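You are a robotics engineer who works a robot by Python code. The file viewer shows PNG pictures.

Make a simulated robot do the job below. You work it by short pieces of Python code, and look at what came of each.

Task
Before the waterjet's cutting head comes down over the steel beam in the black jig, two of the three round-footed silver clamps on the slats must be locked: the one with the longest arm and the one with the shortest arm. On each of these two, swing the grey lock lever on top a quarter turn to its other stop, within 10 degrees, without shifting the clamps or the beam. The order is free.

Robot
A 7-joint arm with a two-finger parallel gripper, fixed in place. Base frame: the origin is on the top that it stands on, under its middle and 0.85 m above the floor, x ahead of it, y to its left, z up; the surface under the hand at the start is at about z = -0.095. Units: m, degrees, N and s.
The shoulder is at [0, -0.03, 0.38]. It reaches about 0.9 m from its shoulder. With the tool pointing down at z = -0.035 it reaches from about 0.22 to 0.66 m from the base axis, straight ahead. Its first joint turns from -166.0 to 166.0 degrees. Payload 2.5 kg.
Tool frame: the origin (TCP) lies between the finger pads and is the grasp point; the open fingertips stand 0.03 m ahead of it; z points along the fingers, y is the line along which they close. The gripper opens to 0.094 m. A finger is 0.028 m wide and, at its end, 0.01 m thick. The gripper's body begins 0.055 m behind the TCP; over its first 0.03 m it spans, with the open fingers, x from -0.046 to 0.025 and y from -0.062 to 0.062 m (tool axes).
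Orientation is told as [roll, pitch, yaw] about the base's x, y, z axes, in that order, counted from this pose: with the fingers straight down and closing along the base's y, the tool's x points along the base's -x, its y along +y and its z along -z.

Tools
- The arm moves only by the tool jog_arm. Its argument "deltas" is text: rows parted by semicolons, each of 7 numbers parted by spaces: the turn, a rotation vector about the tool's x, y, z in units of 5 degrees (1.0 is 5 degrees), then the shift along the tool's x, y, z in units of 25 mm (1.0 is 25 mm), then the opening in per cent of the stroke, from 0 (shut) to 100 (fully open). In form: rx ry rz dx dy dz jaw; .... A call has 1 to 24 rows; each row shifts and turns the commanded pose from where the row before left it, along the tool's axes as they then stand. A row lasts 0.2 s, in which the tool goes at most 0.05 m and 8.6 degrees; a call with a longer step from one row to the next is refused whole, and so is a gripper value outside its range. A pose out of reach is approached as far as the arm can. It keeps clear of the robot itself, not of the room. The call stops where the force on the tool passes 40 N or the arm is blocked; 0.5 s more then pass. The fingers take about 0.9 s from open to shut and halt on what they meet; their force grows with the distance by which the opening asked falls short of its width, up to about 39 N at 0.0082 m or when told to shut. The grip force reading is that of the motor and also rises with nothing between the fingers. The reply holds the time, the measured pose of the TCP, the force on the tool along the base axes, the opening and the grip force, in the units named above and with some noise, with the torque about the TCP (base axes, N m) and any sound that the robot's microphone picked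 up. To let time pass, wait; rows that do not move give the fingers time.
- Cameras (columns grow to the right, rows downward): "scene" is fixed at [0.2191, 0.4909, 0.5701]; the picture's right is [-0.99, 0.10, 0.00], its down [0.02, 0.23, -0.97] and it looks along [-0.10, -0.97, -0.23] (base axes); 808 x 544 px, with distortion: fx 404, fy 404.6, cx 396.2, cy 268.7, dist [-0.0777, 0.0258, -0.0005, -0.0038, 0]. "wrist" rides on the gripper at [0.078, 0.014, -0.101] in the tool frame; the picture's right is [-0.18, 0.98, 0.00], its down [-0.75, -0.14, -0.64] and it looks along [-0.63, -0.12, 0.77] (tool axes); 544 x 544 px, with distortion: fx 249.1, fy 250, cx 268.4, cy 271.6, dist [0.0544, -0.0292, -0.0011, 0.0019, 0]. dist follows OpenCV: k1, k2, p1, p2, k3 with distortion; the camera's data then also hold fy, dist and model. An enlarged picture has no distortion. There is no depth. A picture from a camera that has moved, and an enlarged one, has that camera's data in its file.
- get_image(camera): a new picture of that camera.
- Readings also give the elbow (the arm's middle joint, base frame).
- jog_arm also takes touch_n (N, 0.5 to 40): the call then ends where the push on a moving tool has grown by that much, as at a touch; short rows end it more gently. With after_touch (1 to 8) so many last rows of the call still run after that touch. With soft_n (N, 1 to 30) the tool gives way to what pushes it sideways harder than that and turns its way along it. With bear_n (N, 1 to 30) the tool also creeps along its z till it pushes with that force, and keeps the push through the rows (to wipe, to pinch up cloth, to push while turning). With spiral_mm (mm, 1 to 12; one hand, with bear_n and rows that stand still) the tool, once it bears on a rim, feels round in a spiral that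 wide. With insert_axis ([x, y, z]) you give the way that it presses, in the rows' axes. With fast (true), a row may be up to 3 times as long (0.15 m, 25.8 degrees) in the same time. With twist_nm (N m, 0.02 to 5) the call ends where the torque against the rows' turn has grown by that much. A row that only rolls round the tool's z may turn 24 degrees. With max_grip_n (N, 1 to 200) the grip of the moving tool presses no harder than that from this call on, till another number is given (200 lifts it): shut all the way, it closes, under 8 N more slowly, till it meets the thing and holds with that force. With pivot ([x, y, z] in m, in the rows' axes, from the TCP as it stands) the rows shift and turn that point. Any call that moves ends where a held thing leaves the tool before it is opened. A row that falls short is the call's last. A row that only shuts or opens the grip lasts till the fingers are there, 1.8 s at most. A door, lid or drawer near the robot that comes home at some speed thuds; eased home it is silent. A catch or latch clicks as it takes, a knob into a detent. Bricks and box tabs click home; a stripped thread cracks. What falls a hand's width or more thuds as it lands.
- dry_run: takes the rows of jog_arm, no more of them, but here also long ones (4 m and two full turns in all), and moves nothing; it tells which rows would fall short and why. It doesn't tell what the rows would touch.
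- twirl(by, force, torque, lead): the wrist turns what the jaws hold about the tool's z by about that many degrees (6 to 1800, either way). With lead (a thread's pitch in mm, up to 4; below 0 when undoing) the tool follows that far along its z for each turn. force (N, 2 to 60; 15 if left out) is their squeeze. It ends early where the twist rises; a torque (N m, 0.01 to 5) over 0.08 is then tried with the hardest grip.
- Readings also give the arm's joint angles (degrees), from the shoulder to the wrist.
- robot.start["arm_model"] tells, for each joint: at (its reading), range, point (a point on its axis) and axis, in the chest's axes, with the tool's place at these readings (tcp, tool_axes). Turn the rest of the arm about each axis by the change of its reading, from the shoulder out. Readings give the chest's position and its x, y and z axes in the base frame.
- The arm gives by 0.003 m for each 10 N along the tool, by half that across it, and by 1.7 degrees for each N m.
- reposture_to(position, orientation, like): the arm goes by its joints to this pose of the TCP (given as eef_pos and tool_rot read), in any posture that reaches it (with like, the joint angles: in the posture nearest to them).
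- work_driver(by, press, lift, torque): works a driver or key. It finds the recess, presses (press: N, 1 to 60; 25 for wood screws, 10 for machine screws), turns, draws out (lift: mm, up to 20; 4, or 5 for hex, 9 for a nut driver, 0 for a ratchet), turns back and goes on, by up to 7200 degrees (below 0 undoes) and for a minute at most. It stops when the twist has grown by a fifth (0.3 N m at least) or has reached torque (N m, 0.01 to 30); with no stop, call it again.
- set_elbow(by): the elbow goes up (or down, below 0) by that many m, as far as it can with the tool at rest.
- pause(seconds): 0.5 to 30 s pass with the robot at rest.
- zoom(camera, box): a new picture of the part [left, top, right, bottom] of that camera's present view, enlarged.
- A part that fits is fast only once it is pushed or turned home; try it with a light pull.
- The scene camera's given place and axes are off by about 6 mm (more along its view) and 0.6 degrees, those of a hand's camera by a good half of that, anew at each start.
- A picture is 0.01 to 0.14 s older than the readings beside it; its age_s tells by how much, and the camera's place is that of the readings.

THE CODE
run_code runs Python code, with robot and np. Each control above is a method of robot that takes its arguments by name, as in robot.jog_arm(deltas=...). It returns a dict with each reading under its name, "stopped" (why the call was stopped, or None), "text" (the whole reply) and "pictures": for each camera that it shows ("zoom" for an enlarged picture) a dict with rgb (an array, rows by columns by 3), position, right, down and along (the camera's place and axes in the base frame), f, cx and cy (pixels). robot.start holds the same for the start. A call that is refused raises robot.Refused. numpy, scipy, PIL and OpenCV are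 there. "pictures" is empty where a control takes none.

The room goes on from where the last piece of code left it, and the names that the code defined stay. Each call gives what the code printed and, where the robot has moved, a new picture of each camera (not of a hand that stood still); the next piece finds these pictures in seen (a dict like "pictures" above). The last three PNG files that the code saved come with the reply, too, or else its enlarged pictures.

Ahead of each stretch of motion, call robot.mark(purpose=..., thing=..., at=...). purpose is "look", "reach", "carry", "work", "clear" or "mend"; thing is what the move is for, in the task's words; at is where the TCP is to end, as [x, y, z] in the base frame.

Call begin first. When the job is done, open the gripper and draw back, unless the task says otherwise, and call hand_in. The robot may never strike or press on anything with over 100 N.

Request:
begin()

```text
The code runs in /workdir/runs/start0.
clock: 0.0
eef_pos: [0.4638, 0.0576, 0.316]
tool_rot: [0.0, 0.0, 0.0]
contact_force: [0.1, 0.3, 0.3]
torque: [0.01, 0.01, 0.01]
width: 0.0941
finger_force: 0.1
joint angles: [-8.9, 26.1, 2.3, 102.2, -1.3, 51.7, 11.7]
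elbow: [0.19, 0.0037, 0.6923]
chest position: [0.001, 0.0001, 0.3804]
chest axes: [[1.0, 0.0002, 0.0], [-0.0002, 1.0, 0.0], [0.0, 0.0, 1.0]]
at 0 s; pictures: scene, wrist
```

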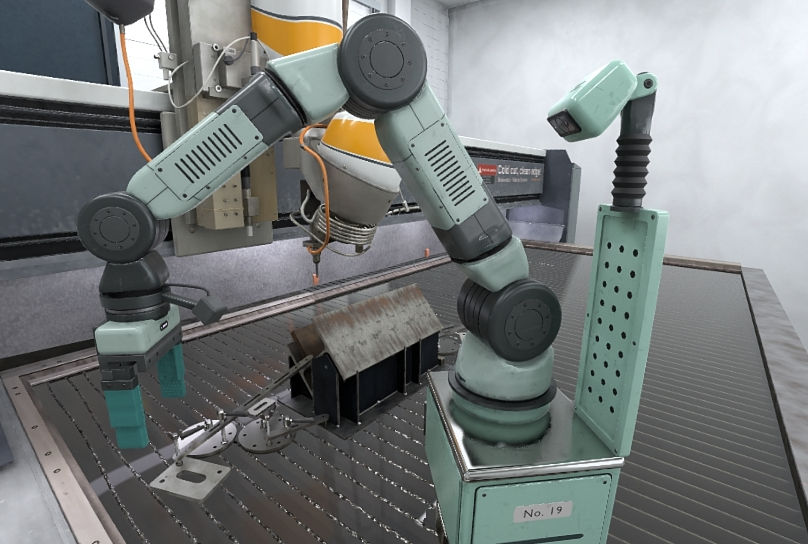

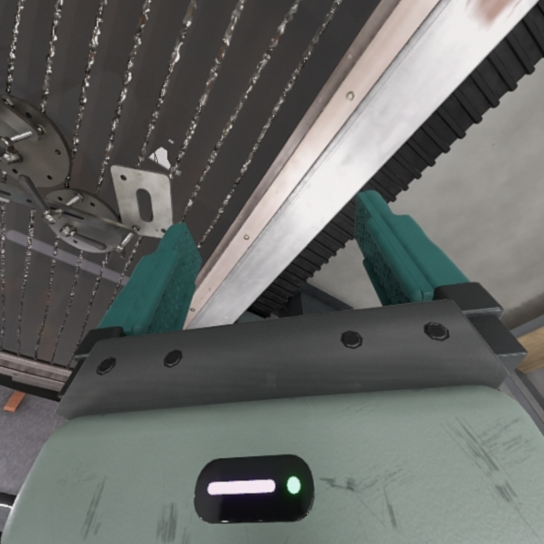

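```python
from PIL import Image
print(robot.start.keys())
print(robot.start['arm_model'])
for k,v in robot.start['pictures'].items():
    print(k,{a:b for a,b in v.items() if a!='rgb'})
r=robot.zoom(camera='scene',box=[130,330,370,520])
z=r['pictures']['zoom'];print({a:b for a,b in z.items() if a!='rgb'},z['rgb'].shape)
r=robot.zoom(camera='wrist',box=[0,80,200,280])
z=r['pictures']['zoom'];print({a:b for a,b in z.items() if a!='rgb'},z['rgb'].shape)
```

```text
dict_keys(['stopped', 'text', 'clock', 'eef_pos', 'tool_rot', 'contact_force', 'torque', 'width', 'finger_force', 'joint angles', 'elbow', 'chest position', 'chest axes', 'pictures', 'arm_model'])
{'at': [-8.94, 26.06, 2.25, 102.24, -1.26, 51.7, 11.73], 'range': [[-164.0, 164.0], [-84.0, 118.0], [-147.0, 147.0], [2.0, 147.0], [-164.0, 164.0], [-115.0, 115.0], [-172.0, 172.0]], 'point': [[0.0, -0.03, -0.11], [0.0, -0.03, 0.0], [0.0476, -0.0225, 0.0986], [0.1915, 0.0016, 0.3122], [0.2941, 0.0221, 0.2772], [0.4636, 0.0573, 0.1406], [0.4636, 0.0573, 0.0706]], 'axis': [[0.0, 0.0, -1.0], [-0.1553, 0.9879, 0.0], [0.434, 0.0682, 0.8983], [-0.19, 0.9816, 0.0172], [0.7687, 0.1597, -0.6194], [-0.2034, 0.9791, 0.0], [0.0004, 0.0001, -1.0]], 'slides': [False, False, False, False, False, False, False], 'tcp': [0.4636, 0.0573, -0.0644], 'tool_axes': [[-1.0, -0.0002, -0.0004], [-0.0002, 1.0, 0.0001], [0.0004, 0.0001, -1.0]]}
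scene {'position': array([0.2191, 0.4909, 0.5701]), 'right': array([-0.9945,  0.1045,  0.    ]), 'down': array([ 0.0239,  0.2273, -0.9735]), 'along': array([-0.1017, -0.9682, -0.2285]), 'f': 404.0, 'cx': 396.2, 'cy': 268.7, 'fy': 404.6, 'dist': array([-0.0777,  0.0258, -0.0005, -0.0038,  0.    ]), 'model': 'radial', 'age_s': 0.031}
wrist {'position': array([0.3853, 0.0711, 0.4166]), 'right': array([0.1829, 0.9832, 0.0014]), 'down': array([ 0.7531, -0.141 ,  0.6426]), 'along': array([ 0.632 , -0.1165, -0.7662]), 'f': 249.1, 'cx': 268.4, 'cy': 271.6, 'fy': 250.0, 'dist': array([ 0.0544, -0.0292, -0.0011,  0.0019,  0.    ]), 'model': 'radial', 'age_s': 0.041}
{'position': array([0.2191, 0.4909, 0.5701]), 'right': array([-0.9945,  0.1045,  0.    ]), 'down': array([ 0.0239,  0.2273, -0.9735]), 'along': array([-0.1017, -0.9682, -0.2285]), 'f': 1093.6, 'cx': 814.5, 'cy': -166.2, 'age_s': 0.031} (545, 808, 3)
{'position': array([0.3853, 0.0711, 0.4166]), 'right': array([0.1829, 0.9832, 0.0014]), 'down': array([ 0.7531, -0.141 ,  0.6426]), 'along': array([ 0.632 , -0.1165, -0.7662]), 'f': 673.9, 'cx': 725.7, 'cy': 517.1, 'age_s': 0.041} (544, 544, 3)
at 0 s; pictures: 002_zoom.png, 003_zoom.png
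```

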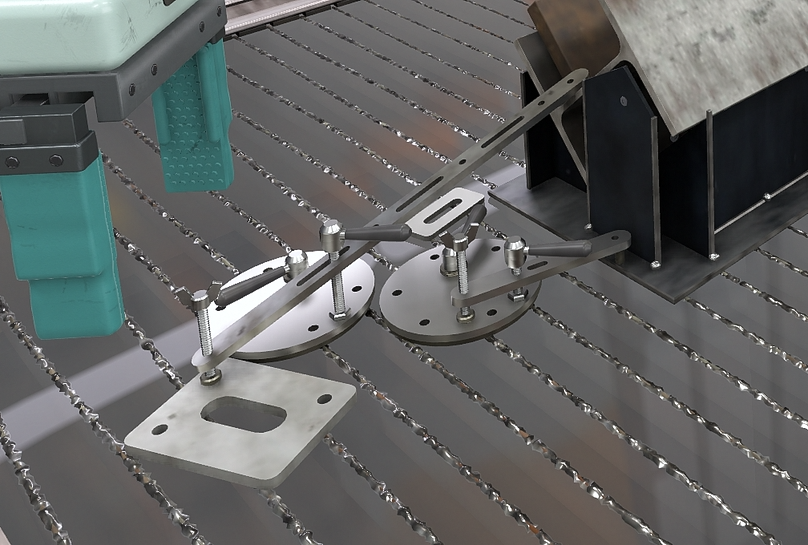

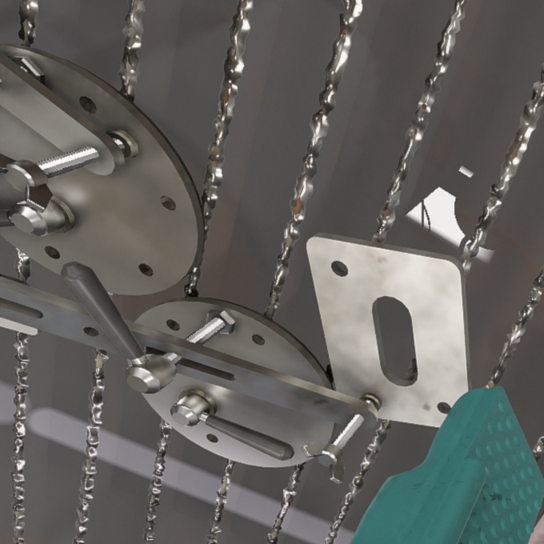

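```python
Z={}
def zoom(cam,box,name=None):
    r=robot.zoom(camera=cam,box=box)
    z=r['pictures']['zoom']
    if name: Z[name]=z
    return z
zoom('scene',[380,290,520,400],'s_far')
zoom('scene',[160,390,280,480],'s_long')
zoom('scene',[225,380,345,470],'s_short')
```

```text
at 0 s; pictures: 004_zoom.png, 005_zoom.png, 006_zoom.png
```

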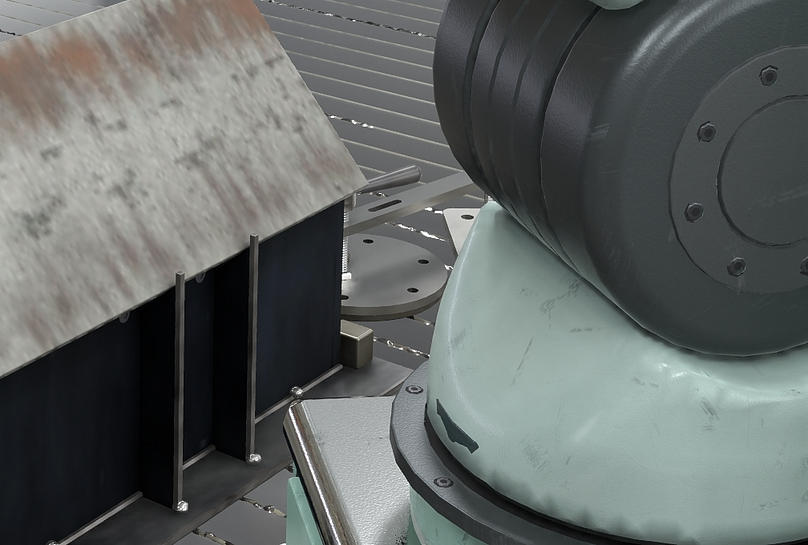

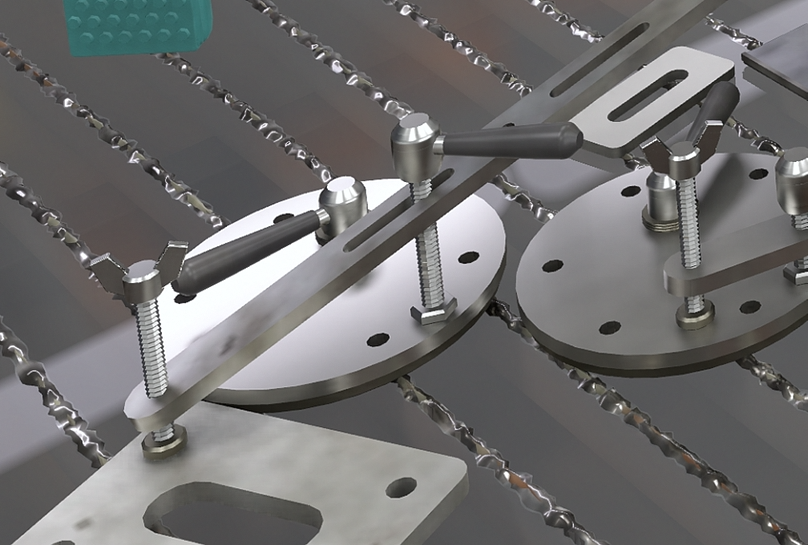

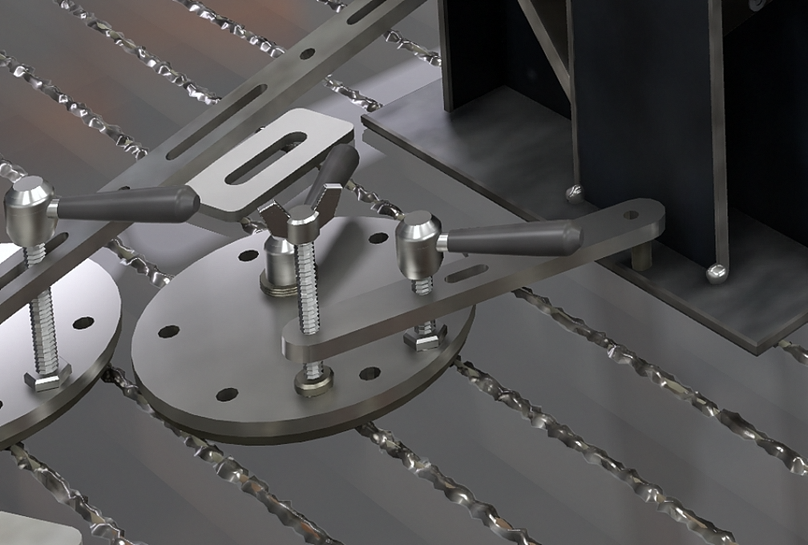

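```python
import cv2
from scipy.spatial.transform import Rotation as Rot
np.set_printoptions(precision=4,suppress=True)
def ray(c,u,v):
    f=c['f'];fy=c.get('fy',f)
    if 'dist' in c and c['dist'] is not None:
        K=np.array([[f,0,c['cx']],[0,fy,c['cy']],[0,0,1]])
        x,y=cv2.undistortPoints(np.array([[[u,v]]],float),K,np.array(c['dist']))[0,0]
    else:
        x=(u-c['cx'])/f;y=(v-c['cy'])/fy
    d=np.array(c['right'])*x+np.array(c['down'])*y+np.array(c['along'])
    return np.array(c['position']),d/np.linalg.norm(d)
def atz(c,u,v,z):
    o,d=ray(c,u,v);return o+d*(z-o[2])/d[2]
def tri(*obs):
    A=np.zeros((3,3));b=np.zeros(3);R=[]
    for c,u,v in obs:
        o,d=ray(c,u,v);M=np.eye(3)-np.outer(d,d);A+=M;b+=M@o;R.append((o,M))
    p=np.linalg.solve(A,b)
    return p,[round(float(np.linalg.norm(M@(p-o))),4) for o,M in R]
def proj(c,p):
    q=np.array(p)-np.array(c['position'])
    x=q@c['right'];y=q@c['down'];z=q@c['along'];x/=z;y/=z
    if 'dist' in c and c['dist'] is not None:
        k1,k2,p1,p2,k3=c['dist'];r2=x*x+y*y;s=1+k1*r2+k2*r2*r2+k3*r2**3
        x,y=x*s+2*p1*x*y+p2*(r2+2*x*x),y*s+p1*(r2+2*y*y)+2*p2*x*y
    return np.array([c['f']*x+c['cx'],c.get('fy',c['f'])*y+c['cy']])
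w=zoom('wrist',[0,80,200,280],'w0')
s=zoom('scene',[130,330,370,520],'s0')
sl=Z['s_long'];ss=Z['s_short']
print('long top hub',tri((sl,415,119),(w,138,382)))
print('long lever end',tri((sl,578,140),(w,69,268)))
print('long low hub',tri((sl,341,183),(w,184,414)))
print('long low end',tri((sl,180,277),(w,290,452)))
print('long wing',tri((sl,141,268),(w,326,459)))
print('short wing',tri((ss,302,212),(w,18,179)))
print('short low hub',tri((ss,277,243),(w,24,222)))
print('plate hole',tri((sl,401,488),(w,339,268)))
print('short disc hole',tri((ss,169,331),(w,145,269)),tri((ss,227,394),(w,168,203)),tri((ss,370,374),(w,87,104)))
sf=Z['s_far']
for uv in [(368,241),(424,262),(412,290),(345,297),(345,277)]:
    print(uv,atz(sf,*uv,-0.085))
zoom('wrist',[0,130,110,240],'w0b')
```

```text
long top hub (array([ 0.4923, -0.2447,  0.1175]), [0.0003, 0.0003])
long lever end (array([ 0.4396, -0.2473,  0.1039]), [0.0004, 0.0004])
long low hub (array([ 0.5342, -0.2838,  0.0693]), [0.0006, 0.0006])
long low end (array([ 0.5753, -0.2454,  0.0612]), [0.0009, 0.0009])
long wing (array([ 0.5609, -0.1913,  0.1027]), [0.0006, 0.0006])
short wing (array([ 0.4026, -0.2406,  0.1021]), [0.0007, 0.0007])
short low hub (array([ 0.4254, -0.3012,  0.0529]), [0.0018, 0.0018])
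plate hole (array([ 0.481 , -0.1697,  0.0315]), [0.0004, 0.0004])
short disc hole (array([ 0.4601, -0.2739,  0.0367]), [0.0002, 0.0002]) (array([ 0.4316, -0.2376,  0.0356]), [0.0, 0.0]) (array([ 0.3844, -0.2456,  0.0341]), [0.0002, 0.0002])
(368, 241) [-0.1333 -1.0115 -0.085 ]
(424, 262) [-0.1693 -0.9646 -0.085 ]
(412, 290) [-0.1467 -0.9129 -0.085 ]
(345, 297) [-0.0915 -0.9057 -0.085 ]
(345, 277) [-0.0992 -0.9425 -0.085 ]
at 0 s; pictures: 007_zoom.png, 008_zoom.png, 009_zoom.png
```

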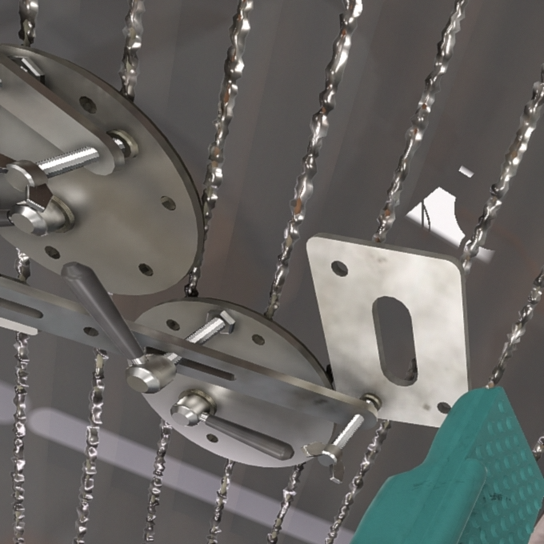

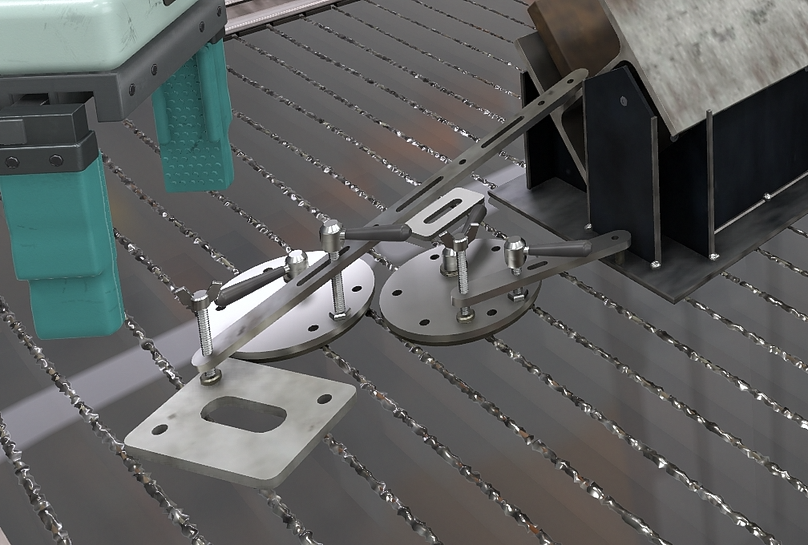

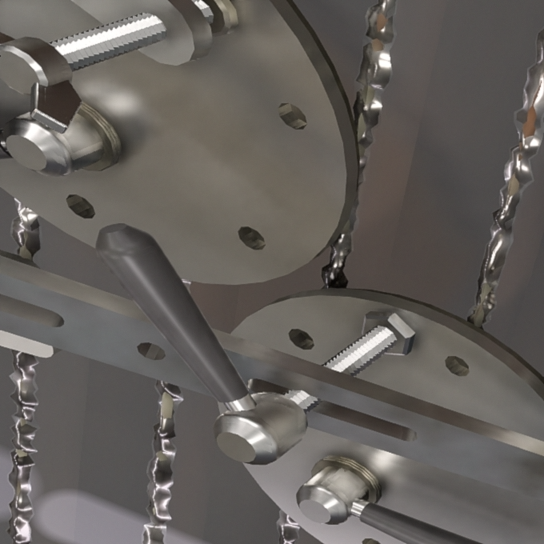

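```python
for uv in [(368,241),(424,262),(412,290),(345,297),(345,277),(447,280),(380,306),(468,216)]:
    print(uv,atz(sf,*uv,0.035))
print('short post base',atz(ss,425,341,0.036))
pb=atz(ss,425,341,0.036)
for z in [0.08,0.09,0.095,0.1]: print(z,atz(ss,417,216,z))
print('short tip pin base',atz(ss,641,268,0.035))
print('short wing base',atz(ss,314,381,0.037))
print('long post base',atz(sl,433,316,0.036))
print('long wing base',atz(sl,164,443,0.034))
for uv in [(489,191),(673,299)]:print('jig corner',atz(s,*uv,0.035))
for z in [0.1,0.12,0.14,0.16,0.18]: print('long tip',z,atz(s,585,72,z))
sc=robot.start['pictures']['scene']
zoom('scene',[420,305,490,375],'s_far2')
zoom('scene',[270,260,490,450],'s_jig')
zoom('scene',[440,280,640,420],'s_far3')
```

```text
(368, 241) [-0.0688 -0.7363  0.035 ]
(424, 262) [-0.0982 -0.698   0.035 ]
(412, 290) [-0.0797 -0.6557  0.035 ]
(345, 297) [-0.0346 -0.6499  0.035 ]
(345, 277) [-0.0409 -0.68    0.035 ]
(447, 280) [-0.106  -0.6684  0.035 ]
(380, 306) [-0.0538 -0.6344  0.035 ]
(468, 216) [-0.1485 -0.7722  0.035 ]
short post base [ 0.3676 -0.2592  0.036 ]
0.08 [ 0.3693 -0.2692  0.08  ]
0.09 [ 0.3662 -0.2537  0.09  ]
0.095 [ 0.3647 -0.246   0.095 ]
0.1 [ 0.3632 -0.2382  0.1   ]
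short tip pin base [ 0.2936 -0.2961  0.035 ]
short wing base [ 0.4024 -0.2396  0.037 ]
long post base [ 0.4954 -0.2498  0.036 ]
long wing base [ 0.5646 -0.1958  0.034 ]
jig corner [ 0.417  -0.4149  0.035 ]
jig corner [ 0.25   -0.2461  0.035 ]
long tip 0.1 [ 0.3388 -0.5128  0.1   ]
long tip 0.12 [ 0.3337 -0.4701  0.12  ]
long tip 0.14 [ 0.3286 -0.4274  0.14  ]
long tip 0.16 [ 0.3236 -0.3847  0.16  ]
long tip 0.18 [ 0.3185 -0.342   0.18  ]
at 0 s; pictures: 010_zoom.png, 011_zoom.png, 012_zoom.png
```

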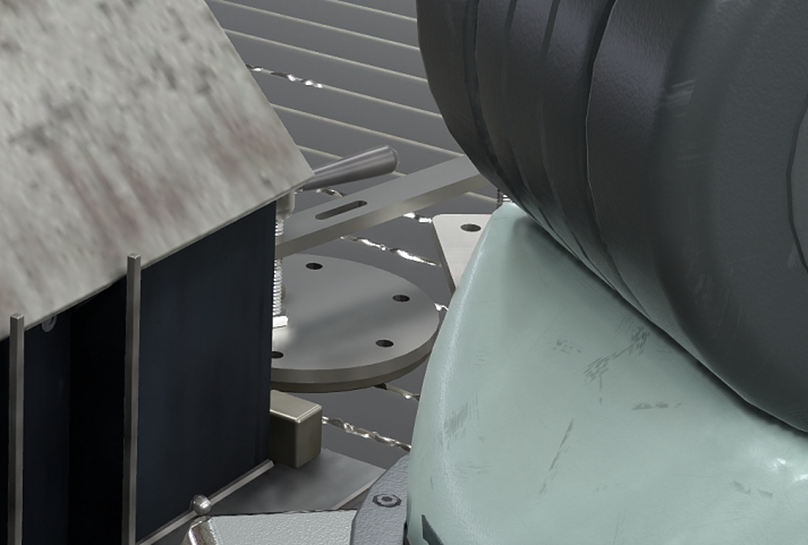

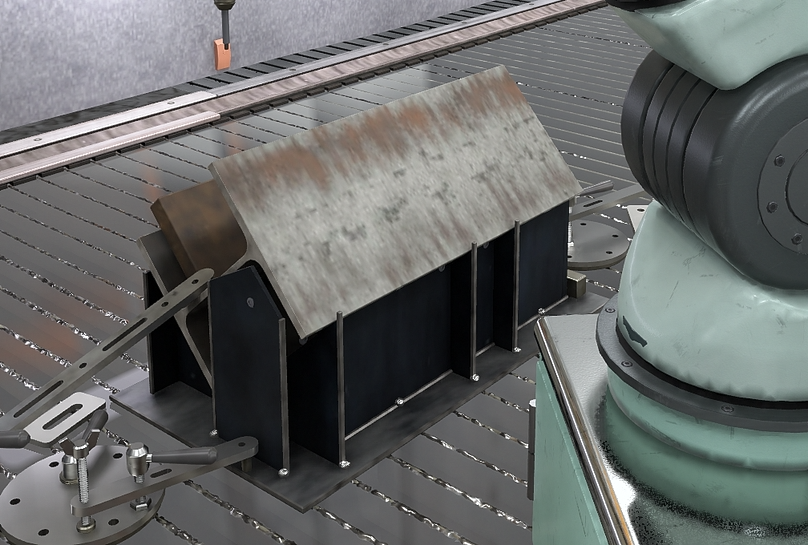

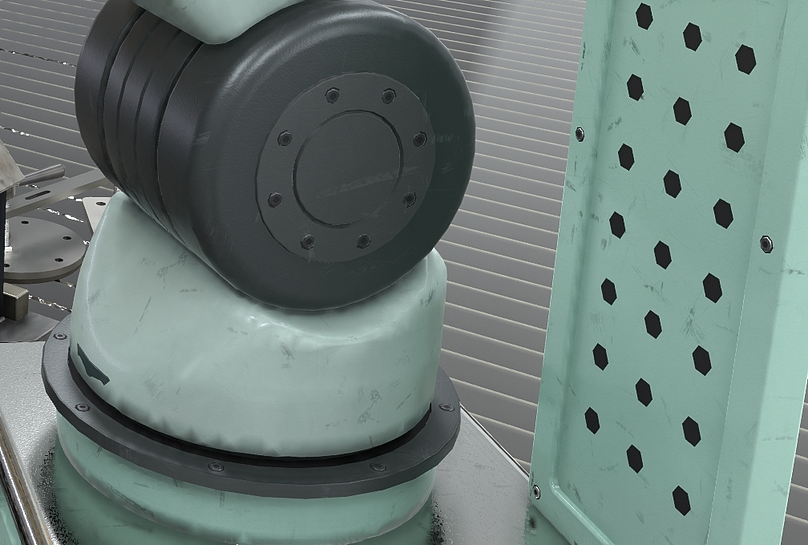

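```python
f2=Z['s_far2'];sj=Z['s_jig']
def onvert(c,u,v,xy):
    o,d=ray(c,u,v);t=((np.array(xy)-o[:2])@d[:2])/(d[:2]@d[:2]);return o+t*d
p3=atz(f2,276,322,0.037);print('post3',p3)
print('arm at post',onvert(f2,276,235,p3[:2]),'hub',onvert(f2,278,195,p3[:2]))
for z in [0.06,0.07,0.08,0.09,0.1]:
    print(z,'arm right',atz(f2,470,165,z),'slot',atz(f2,316,217,z),atz(f2,367,202,z))
for uv in [(304,511),(111,396),(608,297),(560,331)]:print('jig base',atz(sj,*uv,0.035))
for uv in [(284,472),(345,464),(475,378),(517,350),(568,297),(214,433)]:print('jig feet',atz(sj,*uv,0.035))
print('block',atz(f2,298,467,0.035),atz(f2,321,452,0.035))
print('beam near corner',onvert(sj,306,338,atz(sj,310,470,0.035)[:2]))
for z in [0.2,0.22,0.24,0.26]:print(z,atz(sj,212,165,z),atz(sj,503,66,z))
for z in [0.25,0.3,0.35]:print('nozzle',z,atz(sj,226,48,z))
zoom('scene',[240,90,440,300],'s_head')
```

```text
post3 [-0.0395 -0.676   0.037 ]
arm at post [-0.0386 -0.6762  0.0753] hub [-0.039  -0.6761  0.0928]
0.06 arm right [-0.1496 -0.7824  0.06  ] slot [-0.0677 -0.73    0.06  ] [-0.0935 -0.7444  0.06  ]
0.07 arm right [-0.1424 -0.7574  0.07  ] slot [-0.0621 -0.7061  0.07  ] [-0.0873 -0.7202  0.07  ]
0.08 arm right [-0.1352 -0.7325  0.08  ] slot [-0.0565 -0.6822  0.08  ] [-0.0812 -0.696   0.08  ]
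0.09 arm right [-0.1279 -0.7075  0.09  ] slot [-0.0509 -0.6582  0.09  ] [-0.0751 -0.6717  0.09  ]
0.1 arm right [-0.1207 -0.6825  0.1   ] slot [-0.0452 -0.6343  0.1   ] [-0.0689 -0.6475  0.1   ]
jig base [ 0.2484 -0.2425  0.035 ]
jig base [ 0.4165 -0.4144  0.035 ]
jig base [-0.0531 -0.5506  0.035 ]
jig base [ 0.0095 -0.4862  0.035 ]
jig feet [ 0.2646 -0.291   0.035 ]
jig feet [ 0.2178 -0.2963  0.035 ]
jig feet [ 0.1013 -0.4106  0.035 ]
jig feet [ 0.0563 -0.4551  0.035 ]
jig feet [-0.0126 -0.5548  0.035 ]
jig feet [ 0.3231 -0.3493  0.035 ]
block [-0.0218 -0.5518  0.035 ] [-0.033 -0.563  0.035]
beam near corner [ 0.2446 -0.2914  0.1468]
0.2 [ 0.3342 -0.5293  0.2   ] [ 0.0117 -0.8468  0.2   ]
0.22 [ 0.328  -0.4741  0.22  ] [ 0.0229 -0.7745  0.22  ]
0.24 [ 0.3218 -0.419   0.24  ] [ 0.0341 -0.7022  0.24  ]
0.26 [ 0.3155 -0.3639  0.26  ] [ 0.0453 -0.6299  0.26  ]
nozzle 0.25 [ 0.3398 -0.7751  0.25  ]
nozzle 0.3 [ 0.321  -0.5773  0.3   ]
nozzle 0.35 [ 0.3021 -0.3796  0.35  ]
at 0 s; pictures: 013_zoom.png
```

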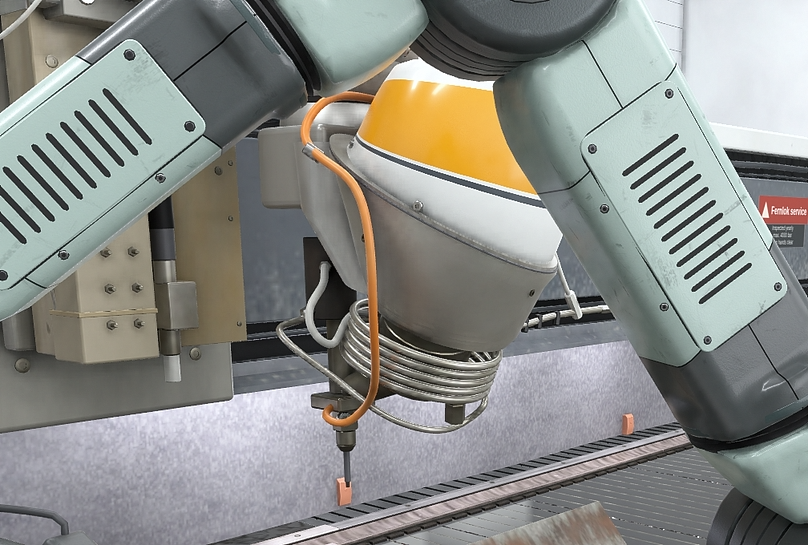

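```python
def enh(c,lo,hi,name,blur=0):
    a=c['rgb'].astype(np.float32)
    if blur:a=cv2.GaussianBlur(a,(0,0),blur)
    Image.fromarray(np.clip((a-lo)/(hi-lo)*255,0,255).astype(np.uint8)).save(name)
a=zoom('scene',[230,410,430,544],'s_refl');enh(a,45,125,'e1.png',1)
a=zoom('scene',[60,170,260,470],'s_hand');enh(a,0,255,'e2.png')
a=zoom('scene',[140,0,440,300],'s_head2');enh(a,0,255,'e3.png')
```

```text
at 0 s; pictures: e1.png, e2.png, e3.png
```

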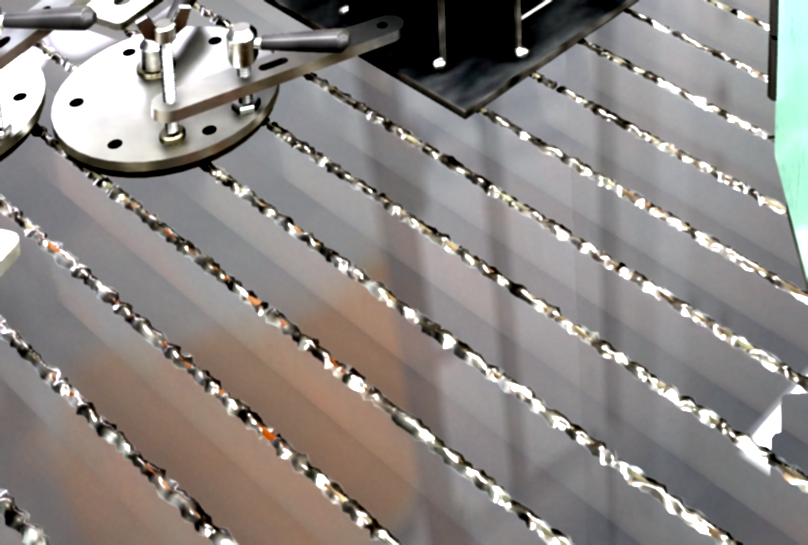

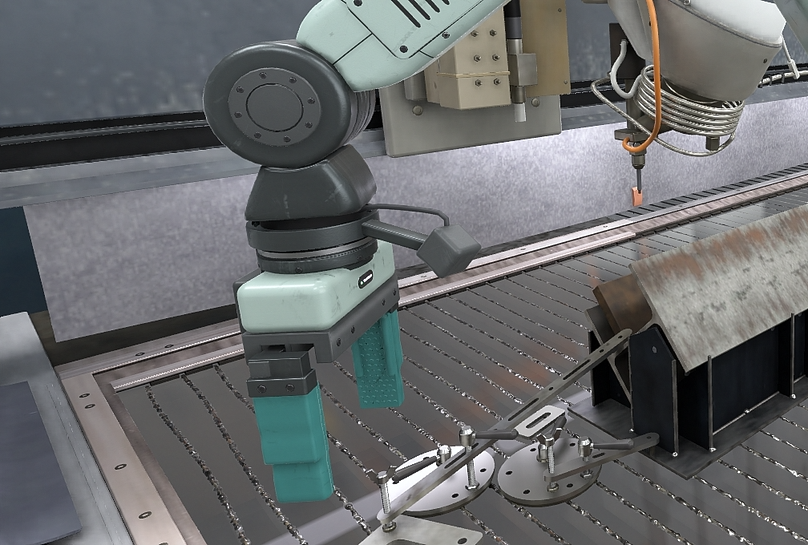

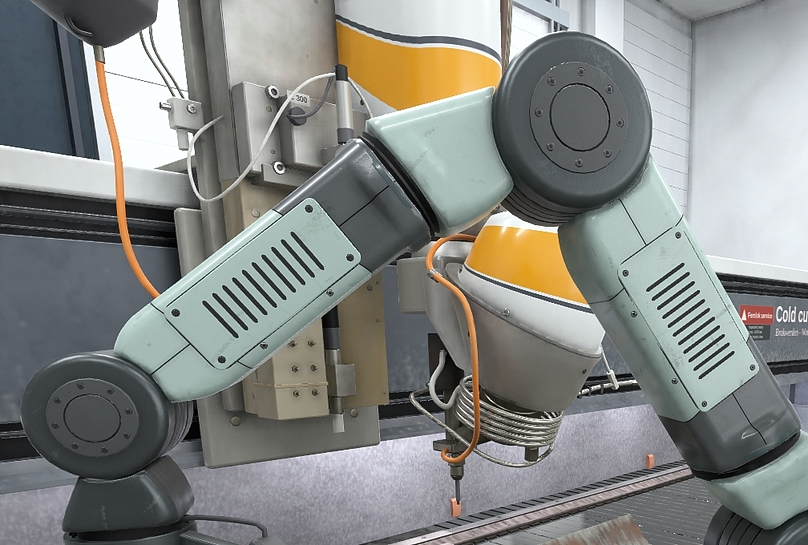

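```python
R0=np.diag([-1.,1,-1])
def Rof(rpy): return Rot.from_euler('xyz',rpy,degrees=True).as_matrix()@R0
state={'p':np.array(robot.start['eef_pos']),'R':Rof(robot.start['tool_rot']),'jaw':100.}
def show(r):
    print({k:r[k] for k in ['clock','stopped','eef_pos','tool_rot','contact_force','torque','width','finger_force','joint angles','elbow']})
def upd(r):
    state['p']=np.array(r['eef_pos']);state['R']=Rof(r['tool_rot']);state['last']=r
def rows_from(poses,p=None,R=None):
    p=state['p'] if p is None else p;R=state['R'] if R is None else R;out=[]
    for q,Q,j in poses:
        rv=Rot.from_matrix(R.T@Q).as_rotvec(degrees=True)/5;d=R.T@(q-p)/0.025
        out.append(' '.join('%.4f'%x for x in [*rv,*d])+' %.2f'%j);p,R=q,Q
    return '; '.join(out)
def ease(t): return 0.5-0.5*np.cos(np.pi*t)
def path(ctrl,rpy,jaw,n):
    P=[state['p']]+[np.array(c,float) for c in ctrl];rv=Rot.from_matrix(state['R'].T@Rof(rpy)).as_rotvec();out=[]
    for i in range(1,n+1):
        t=ease(i/n);Q=list(P)
        while len(Q)>1:Q=[a*(1-t)+b*t for a,b in zip(Q,Q[1:])]
        out.append((Q[0],state['R']@Rot.from_rotvec(rv*t).as_matrix(),jaw))
    return out
goal=[0.453,-0.248,0.195]
ps=path([[0.456,-0.22,0.30],goal],[0,0,3],36,12)
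rows=rows_from(ps)
print(robot.dry_run(deltas=rows)['text'])
robot.mark(purpose='reach',thing='grey lock lever on top of the clamp with the longest arm',at=goal)
r=robot.jog_arm(deltas=rows);upd(r);show(r)
```

```text
every row is in reach
{'clock': 2.8, 'stopped': None, 'eef_pos': [0.4522, -0.2491, 0.1948], 'tool_rot': [0.0, 0.0, 2.9], 'contact_force': [-0.1, 0.2, -0.2], 'torque': [-0.02, -0.03, 0.0], 'width': 0.034, 'finger_force': 0.0, 'joint angles': [25.4, 41.6, -0.5, 99.7, 0.6, 38.6, -29.1], 'elbow': [0.2439, -0.1443, 0.6308]}
at 3 s; pictures: scene, wrist
```

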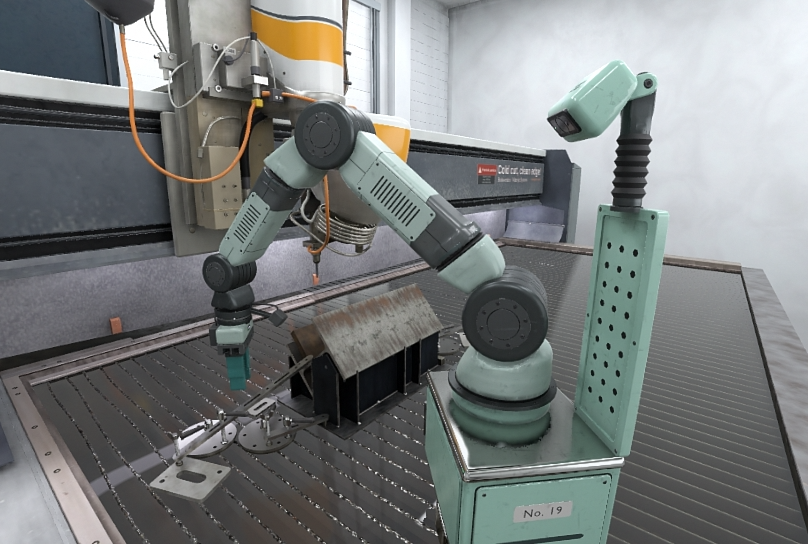

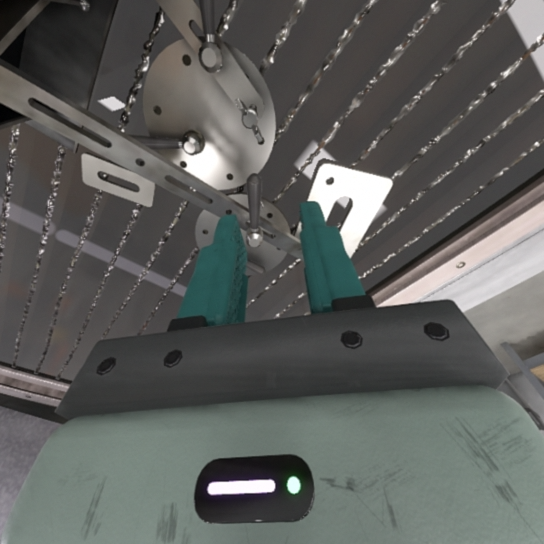

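```python
W1=seen['wrist'];S1=seen['scene']
zoom('wrist',[205,160,305,260],'w1_long')
zoom('wrist',[160,0,280,150],'w1_short')
zoom('scene',[420,305,490,375],'s1_far')
```

```text
at 3 s; pictures: 020_zoom.png, 021_zoom.png, 022_zoom.png
```

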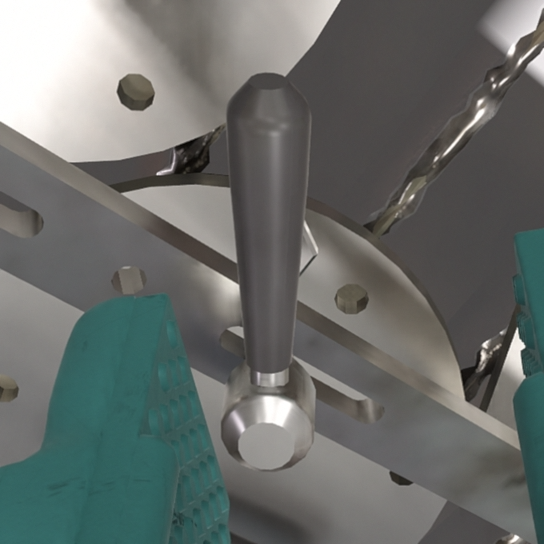

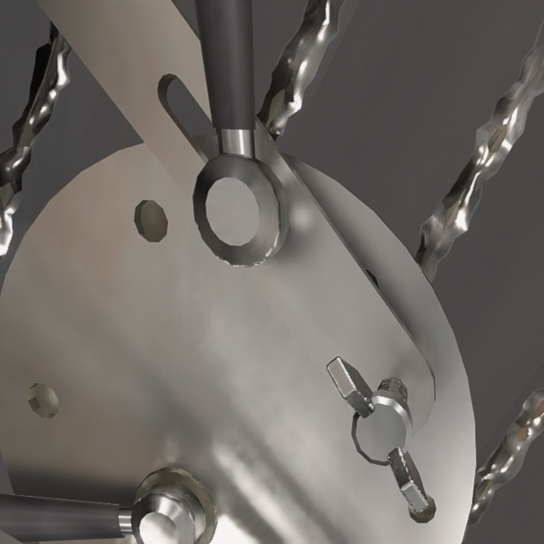

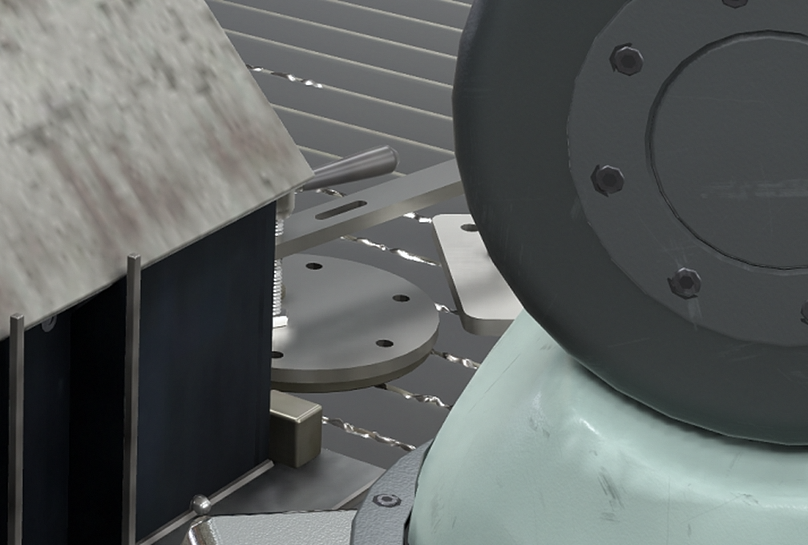

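```python
wl=Z['w1_long'];ws=Z['w1_short'];w0b=Z['w0b']
F={
'Lhub':[(sl,415,119),(w0b,236,447),(wl,266,447)],
'Lend':[(sl,581,139),(w0b,110,235),(wl,268,81)],
'Shub':[(ss,417,216),(ws,232.5,211)],
'Swing':[(ss,302,212),(w0b,19,68),(ws,381,433)],
'Slow':[(ss,277,243),(w0b,27,153),(ws,158,530)],
'hole1':[(ss,169,331),(w0b,252,237),(wl,136,92)],
'hole2':[(ss,227,394),(w0b,292,115),(ws,422,508)],
'Lhole':[(sl,378,339),(w0b,457,365),(wl,352,299)],
'hole3':[(ss,378,238),(ws,151,220)],
}
for k,v in F.items():
    print(k,tri(*v), tri(*v[1:]) if len(v)>2 else '')
def totool(p): return state['R'].T@(p-state['p'])
zf=zoom('wrist',[190,180,350,340],'w1_f')
print(totool(atz(wl,168,295,state['p'][2]-0.03)),totool(atz(wl,516,233,state['p'][2]-0.03)))
zoom('scene',[190,330,300,440],'s1_f')
a=zoom('wrist',[0,0,272,272],'w1_q');
```

```text
Lhub (array([ 0.5012, -0.2699,  0.0988]), [0.0029, 0.0031, 0.001]) (array([ 0.5028, -0.2712,  0.0939]), [0.0008, 0.0008])
Lend (array([ 0.4415, -0.2596,  0.0945]), [0.0019, 0.002, 0.001]) (array([ 0.442 , -0.2606,  0.0907]), [0.0001, 0.0001])
Shub (array([ 0.37  , -0.2791,  0.0739]), [0.0012, 0.0012]) 
Swing (array([ 0.4048, -0.2562,  0.0895]), [0.003, 0.0038, 0.0013]) (array([ 0.4047, -0.258 ,  0.0831]), [0.0011, 0.0011])
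Slow (array([ 0.4283, -0.3213,  0.0376]), [0.0041, 0.0024, 0.0022]) (array([ 0.4269, -0.3237,  0.0336]), [0.0003, 0.0003])
hole1 (array([ 0.4649, -0.2932,  0.0199]), [0.0032, 0.0036, 0.0015]) (array([ 0.4658, -0.2959,  0.0123]), [0.0009, 0.0009])
hole2 (array([ 0.4348, -0.2543,  0.0202]), [0.0032, 0.0037, 0.0016]) (array([ 0.4349, -0.2561,  0.0127]), [0.0008, 0.0008])
Lhole (array([ 0.5166, -0.2562,  0.0197]), [0.0035, 0.0037, 0.0016]) (array([ 0.5182, -0.2577,  0.0126]), [0.0009, 0.0009])
hole3 (array([ 0.3781, -0.2954,  0.0578]), [0.0108, 0.0108]) 
[ 0.0154 -0.0174  0.03  ] [0.0156 0.0194 0.03  ]
at 3 s; pictures: 023_zoom.png, 024_zoom.png, 025_zoom.png
```

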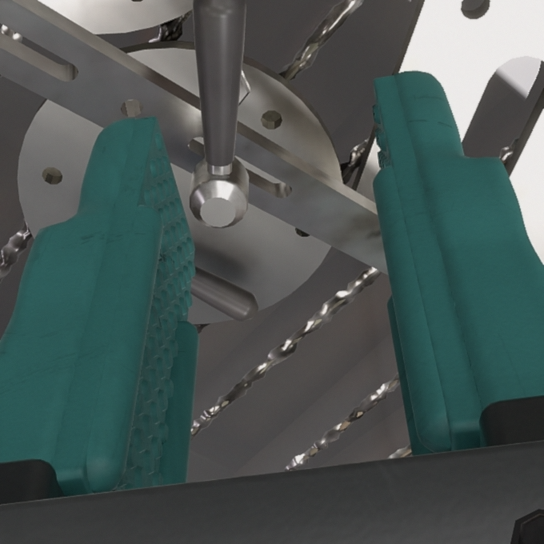

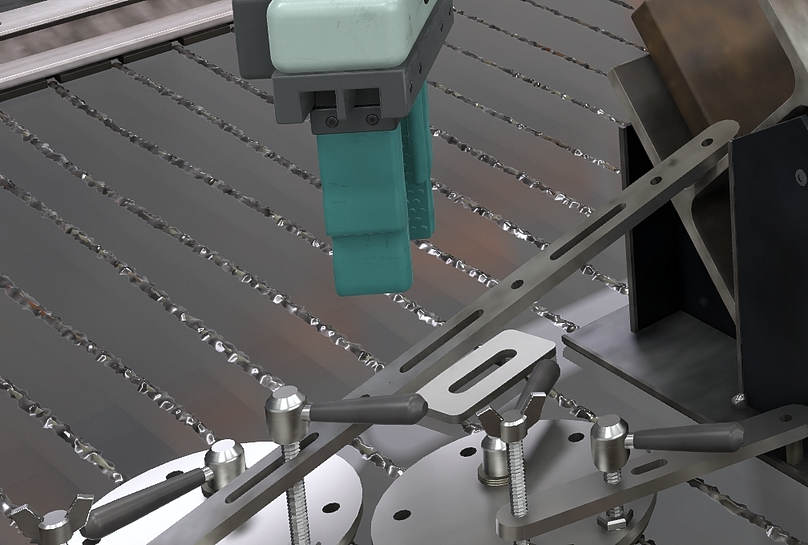

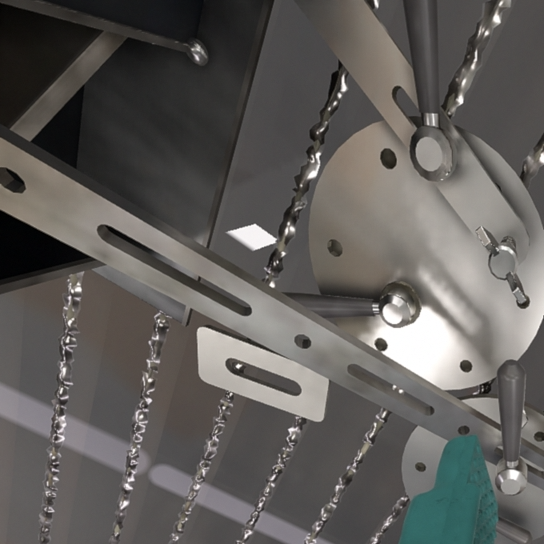

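```python
from scipy.optimize import least_squares
s1f=Z['s1_f'];wq=Z['w1_q'];wf=Z['w1_f'];s0=Z['s0'];w0=Z['w0']
def crop(c,box,name,k=4,marks=()):
    im=Image.fromarray(c['rgb']).crop(box).resize(((box[2]-box[0])*k,(box[3]-box[1])*k),Image.BICUBIC);im.save(name)
crop(s1f,(300,200,460,320),'c1.png',6)
crop(wf,(80,50,460,300),'c2.png',3)
zoom('wrist',[280,140,410,270],'w1_pl');Image.fromarray(Z['w1_pl']['rgb']).save('c3.png')
```

```text
at 3 s; pictures: c1.png, c2.png, c3.png
```

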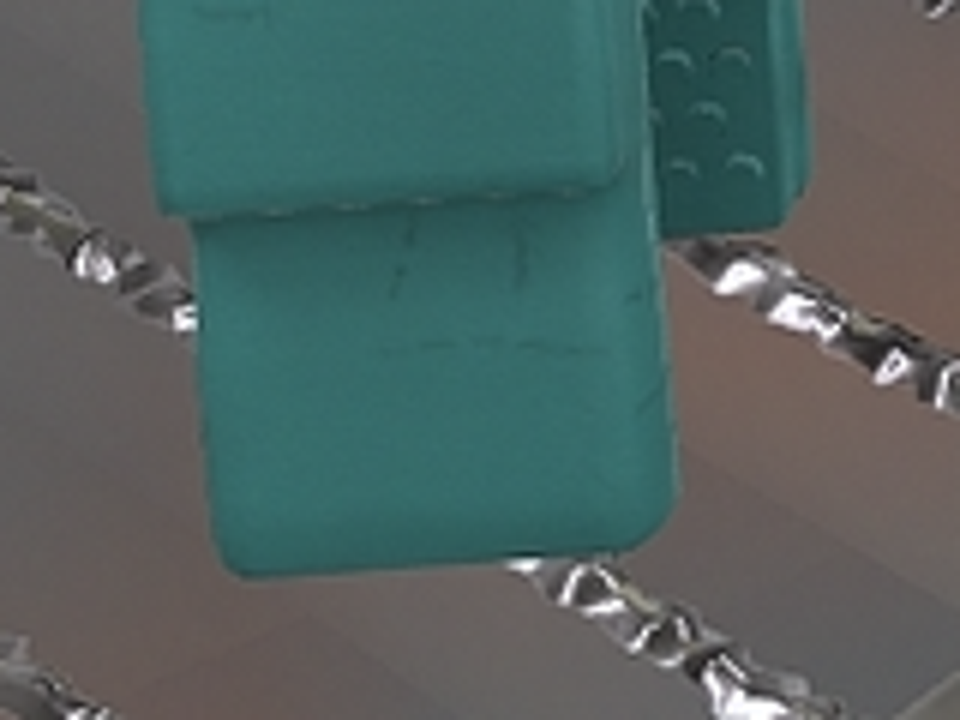

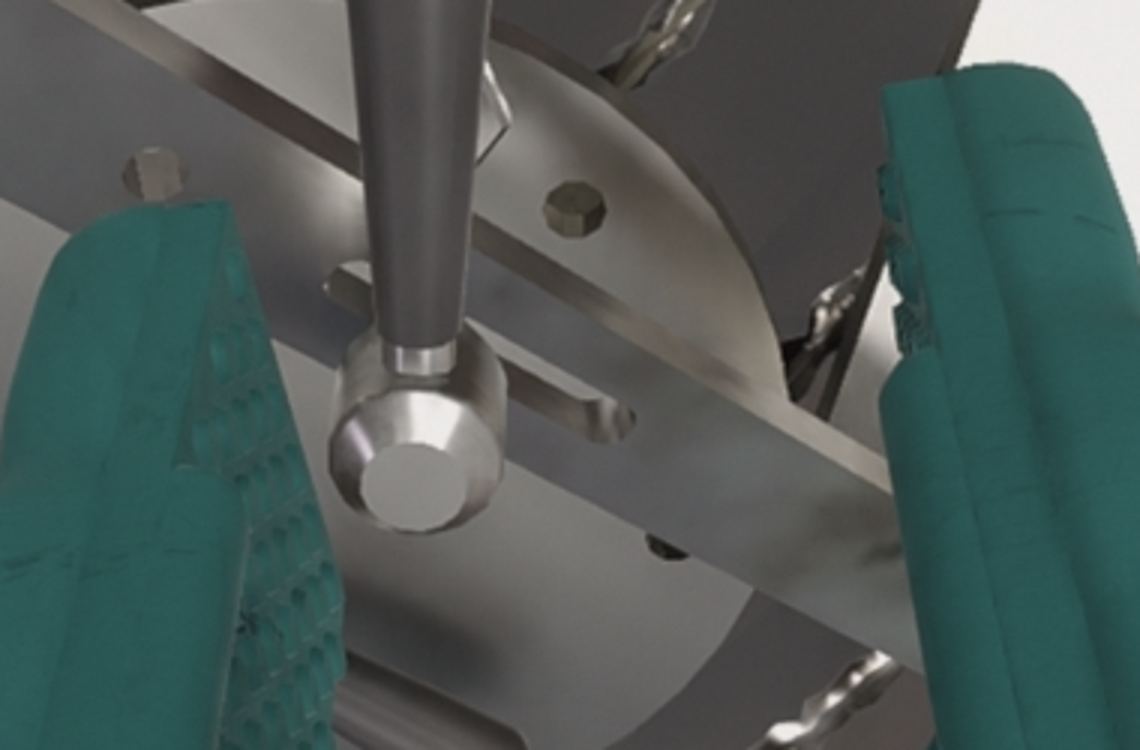

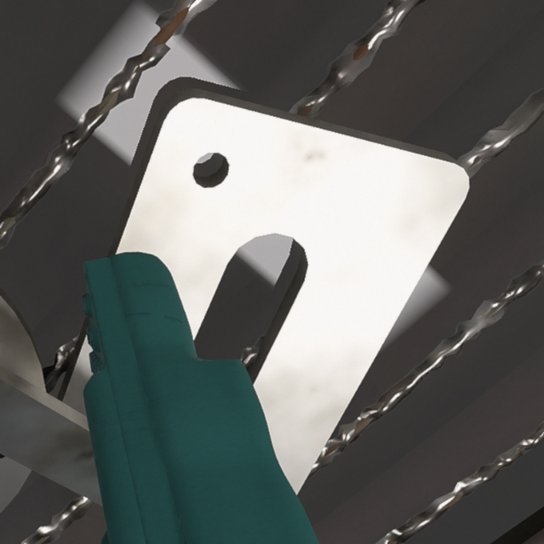

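```python
wp=Z['w1_pl']
P0=np.array(robot.start['eef_pos']);RR0=Rof(robot.start['tool_rot']);P1=state['p'].copy();RR1=state['R'].copy()
def isscene(c): return abs(c['position'][1]-0.4909)<1e-3
def corr(c,x):
    d=x[:6] if isscene(c) else x[6:12]
    M=np.array([c['right'],c['down'],c['along']]).T
    o=dict(c);o['position']=np.array(c['position'])+M@d[:3]
    M2=M@Rot.from_rotvec(d[3:]).as_matrix();o['right'],o['down'],o['along']=M2.T
    return o
F={
'Lhub':[(sl,415,119),(w0b,236,447),(wl,266,447)],
'Lend':[(sl,581,139),(w0b,110,235),(wl,268,81)],
'Shub':[(ss,417,216),(ws,232.5,211)],
'Swing':[(ss,302,212),(w0b,19,68),(ws,381,433)],
'Slow':[(w0b,27,153),(ws,158,530)],
'hole1':[(ss,169,331),(w0b,252,237),(wl,136,92)],
'hole2':[(ss,227,394),(w0b,292,115),(ws,422,508)],
'Lhole':[(sl,378,339),(w0b,457,365),(wl,352,299)],
'hole3':[(ss,378,238),(ws,43,400)],
'hole4':[(ss,248,255),(w0b,81,206),(wq,381,344)],
'hole5':[(ss,370,374),(w0,87,104)],
'plate':[(sl,401,488),(w0,339,268),(wp,211,170)],
'Llow':[(sl,341,183),(w0b,315,510)],
'armhole1':[(s1f,517,284),(wq,303,341)],
'armhole2':[(s1f,656,180),(wq,11,180)],
'armhole0':[(w0b,151,351),(wl,129,279)],
'jigweld':[(s1f,738,401),(wq,197,52)],
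}
known=[(s1f,371,294,P1+RR1@[0,0.0262,0.0292],0.001),(s0,77,337,P0+RR0@[0,0.0562,0.0292],0.001),(s0,197,191.5,P0+RR0@[0,-0.047,0.03],0.001),
 (wf,80+229/3,50+201/3,P1+RR1@[0.013,-0.0175,0.03],0.001),(wf,80+884/3,50+85/3,P1+RR1@[0.013,0.0175,0.03],0.001)]
flat=['hole1','hole2','hole3','hole4','hole5','Lhole']
def fit():
    names=list(F)
    def res(x):
        out=[x[:3]/[0.006,0.006,0.01],x[3:6]/np.radians(0.6),x[6:9]/[0.003,0.003,0.005],x[9:12]/np.radians(0.35)]
        for i,n in enumerate(names):
            p=x[12+3*i:15+3*i]
            for c,u,v in F[n]:
                dist=np.linalg.norm(p-c['position'])
                out.append((proj(corr(c,x),p)-[u,v])/c['f']*dist/(0.0008 if 'end' in n else 0.0004))
        for c,u,v,p,sg in known:
            out.append((proj(corr(c,x),p)-[u,v])/c['f']*np.linalg.norm(p-c['position'])/sg)
        zs=np.array([x[14+3*names.index(n)] for n in flat]);out.append((zs-zs.mean())/0.0003)
        return np.concatenate(out)
    x0=np.concatenate([np.zeros(12)]+[tri(*F[n])[0] for n in names])
    s=least_squares(res,x0,loss='soft_l1',x_scale=0.001);x=s.x
    sd=np.sqrt(np.diag(np.linalg.inv(s.jac.T@s.jac)))
    print('cost',s.cost,'scene',x[:3],np.degrees(x[3:6]),'wrist',x[6:9],np.degrees(x[9:12]))
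    PT={}
    for i,n in enumerate(names):
        PT[n]=x[12+3*i:15+3*i];print(n,PT[n],sd[12+3*i:15+3*i],tri(*[(corr(c,x),u,v) for c,u,v in F[n]])[1])
    for c,u,v,p,sg in known: print((proj(corr(c,x),p)-[u,v])/c['f']*np.linalg.norm(p-c['position']))
    return x[:12],PT
X,PT=fit()
```

```text
cost 15.427692320490905 scene [-0.0009  0.0015 -0.0191] [ 0.3017  0.1353 -0.5176] wrist [-0.0004  0.0003  0.0035] [-0.3754 -0.0805 -0.1703]
Lhub [ 0.5067 -0.2727  0.0934] [0.0009 0.0009 0.0013] [0.0001, 0.0001, 0.0]
Lend [ 0.4458 -0.2623  0.089 ] [0.001  0.0012 0.0015] [0.0008, 0.0014, 0.0006]
Shub [ 0.3727 -0.282   0.0658] [0.001  0.0009 0.0013] [0.0001, 0.0001]
Swing [ 0.4088 -0.2593  0.0834] [0.001  0.0009 0.0014] [0.0005, 0.0008, 0.0005]
Slow [ 0.4315 -0.325   0.0337] [0.001  0.001  0.0015] [0.0004, 0.0004]
hole1 [ 0.4701 -0.2973  0.0125] [0.0011 0.0009 0.0013] [0.0001, 0.0001, 0.0002]
hole2 [ 0.4394 -0.2579  0.0126] [0.0011 0.0009 0.0013] [0.0001, 0.0002, 0.0002]
Lhole [ 0.5225 -0.2594  0.0125] [0.0012 0.0009 0.0013] [0.0001, 0.0, 0.0001]
hole3 [ 0.4017 -0.3508  0.0126] [0.0011 0.001  0.0014] [0.0001, 0.0001]
hole4 [ 0.4512 -0.3439  0.0126] [0.001  0.0009 0.0014] [0.0001, 0.0, 0.0001]
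hole5 [ 0.3895 -0.2651  0.0125] [0.0011 0.0011 0.0014] [0.0002, 0.0002]
plate [ 0.4915 -0.1864  0.0078] [0.0012 0.001  0.0013] [0.0002, 0.0002, 0.0002]
Llow [ 0.5568 -0.3278  0.0333] [0.0014 0.0024 0.0023] [0.0, 0.0]
armhole1 [ 0.4222 -0.3416  0.1013] [0.0009 0.0011 0.0014] [0.0001, 0.0001]
armhole2 [ 0.3634 -0.3892  0.1281] [0.0009 0.0016 0.0016] [0.0001, 0.0001]
armhole0 [ 0.4812 -0.2936  0.0749] [0.0009 0.001  0.0014] [0.0002, 0.0002]
jigweld [ 0.3265 -0.3809  0.0089] [0.0011 0.0011 0.0017] [0.0002, 0.0002]
[ 0.001  -0.0001]
[ 0.0002 -0.0004]
[-0.0005  0.001 ]
[0.0008 0.0001]
[-0.0005  0.0006]
at 3 s; pictures: none, as the robot has not moved
```

```python
def u2(a): return np.array([np.cos(np.radians(a)),np.sin(np.radians(a)),0])
c=corr(wl,X)
print('neck',atz(c,269.5,378,0.084),'wide',atz(c,227,125,0.088),atz(c,311,125,0.088))
HL=PT['Lhub'].copy();aL=170.3
goal=HL+0.05*u2(aL);goal[2]=0.138
robot.mark(purpose='reach',thing='grey lock lever on top of the clamp with the longest arm',at=goal.tolist())
r=robot.jog_arm(deltas=rows_from(path([goal+[0,0,0.025],goal],[0,0,aL-180],25,6)));upd(r);show(r)
P2=state['p'].copy();RR2=state['R'].copy()
zoom('wrist',[190,170,350,330],'w2_long')
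zoom('wrist',[170,0,330,160],'w2_short')
zoom('scene',[190,370,280,460],'s2');
```

```text
neck [ 0.4986 -0.2711  0.084 ] wide [ 0.4516 -0.2694  0.088 ] [ 0.4533 -0.2567  0.088 ]
{'clock': 4.4, 'stopped': None, 'eef_pos': [0.457, -0.2628, 0.1367], 'tool_rot': [0.0, 0.1, -9.6], 'contact_force': [0.6, 0.3, 0.1], 'torque': [-0.02, 0.02, 0.01], 'width': 0.0234, 'finger_force': 0.0, 'joint angles': [24.7, 49.4, -3.2, 96.7, 4.4, 34.1, -20.8], 'elbow': [0.2715, -0.1583, 0.5912]}
at 4 s; pictures: scene, wrist, 028_zoom.png, 029_zoom.png, 030_zoom.png
```

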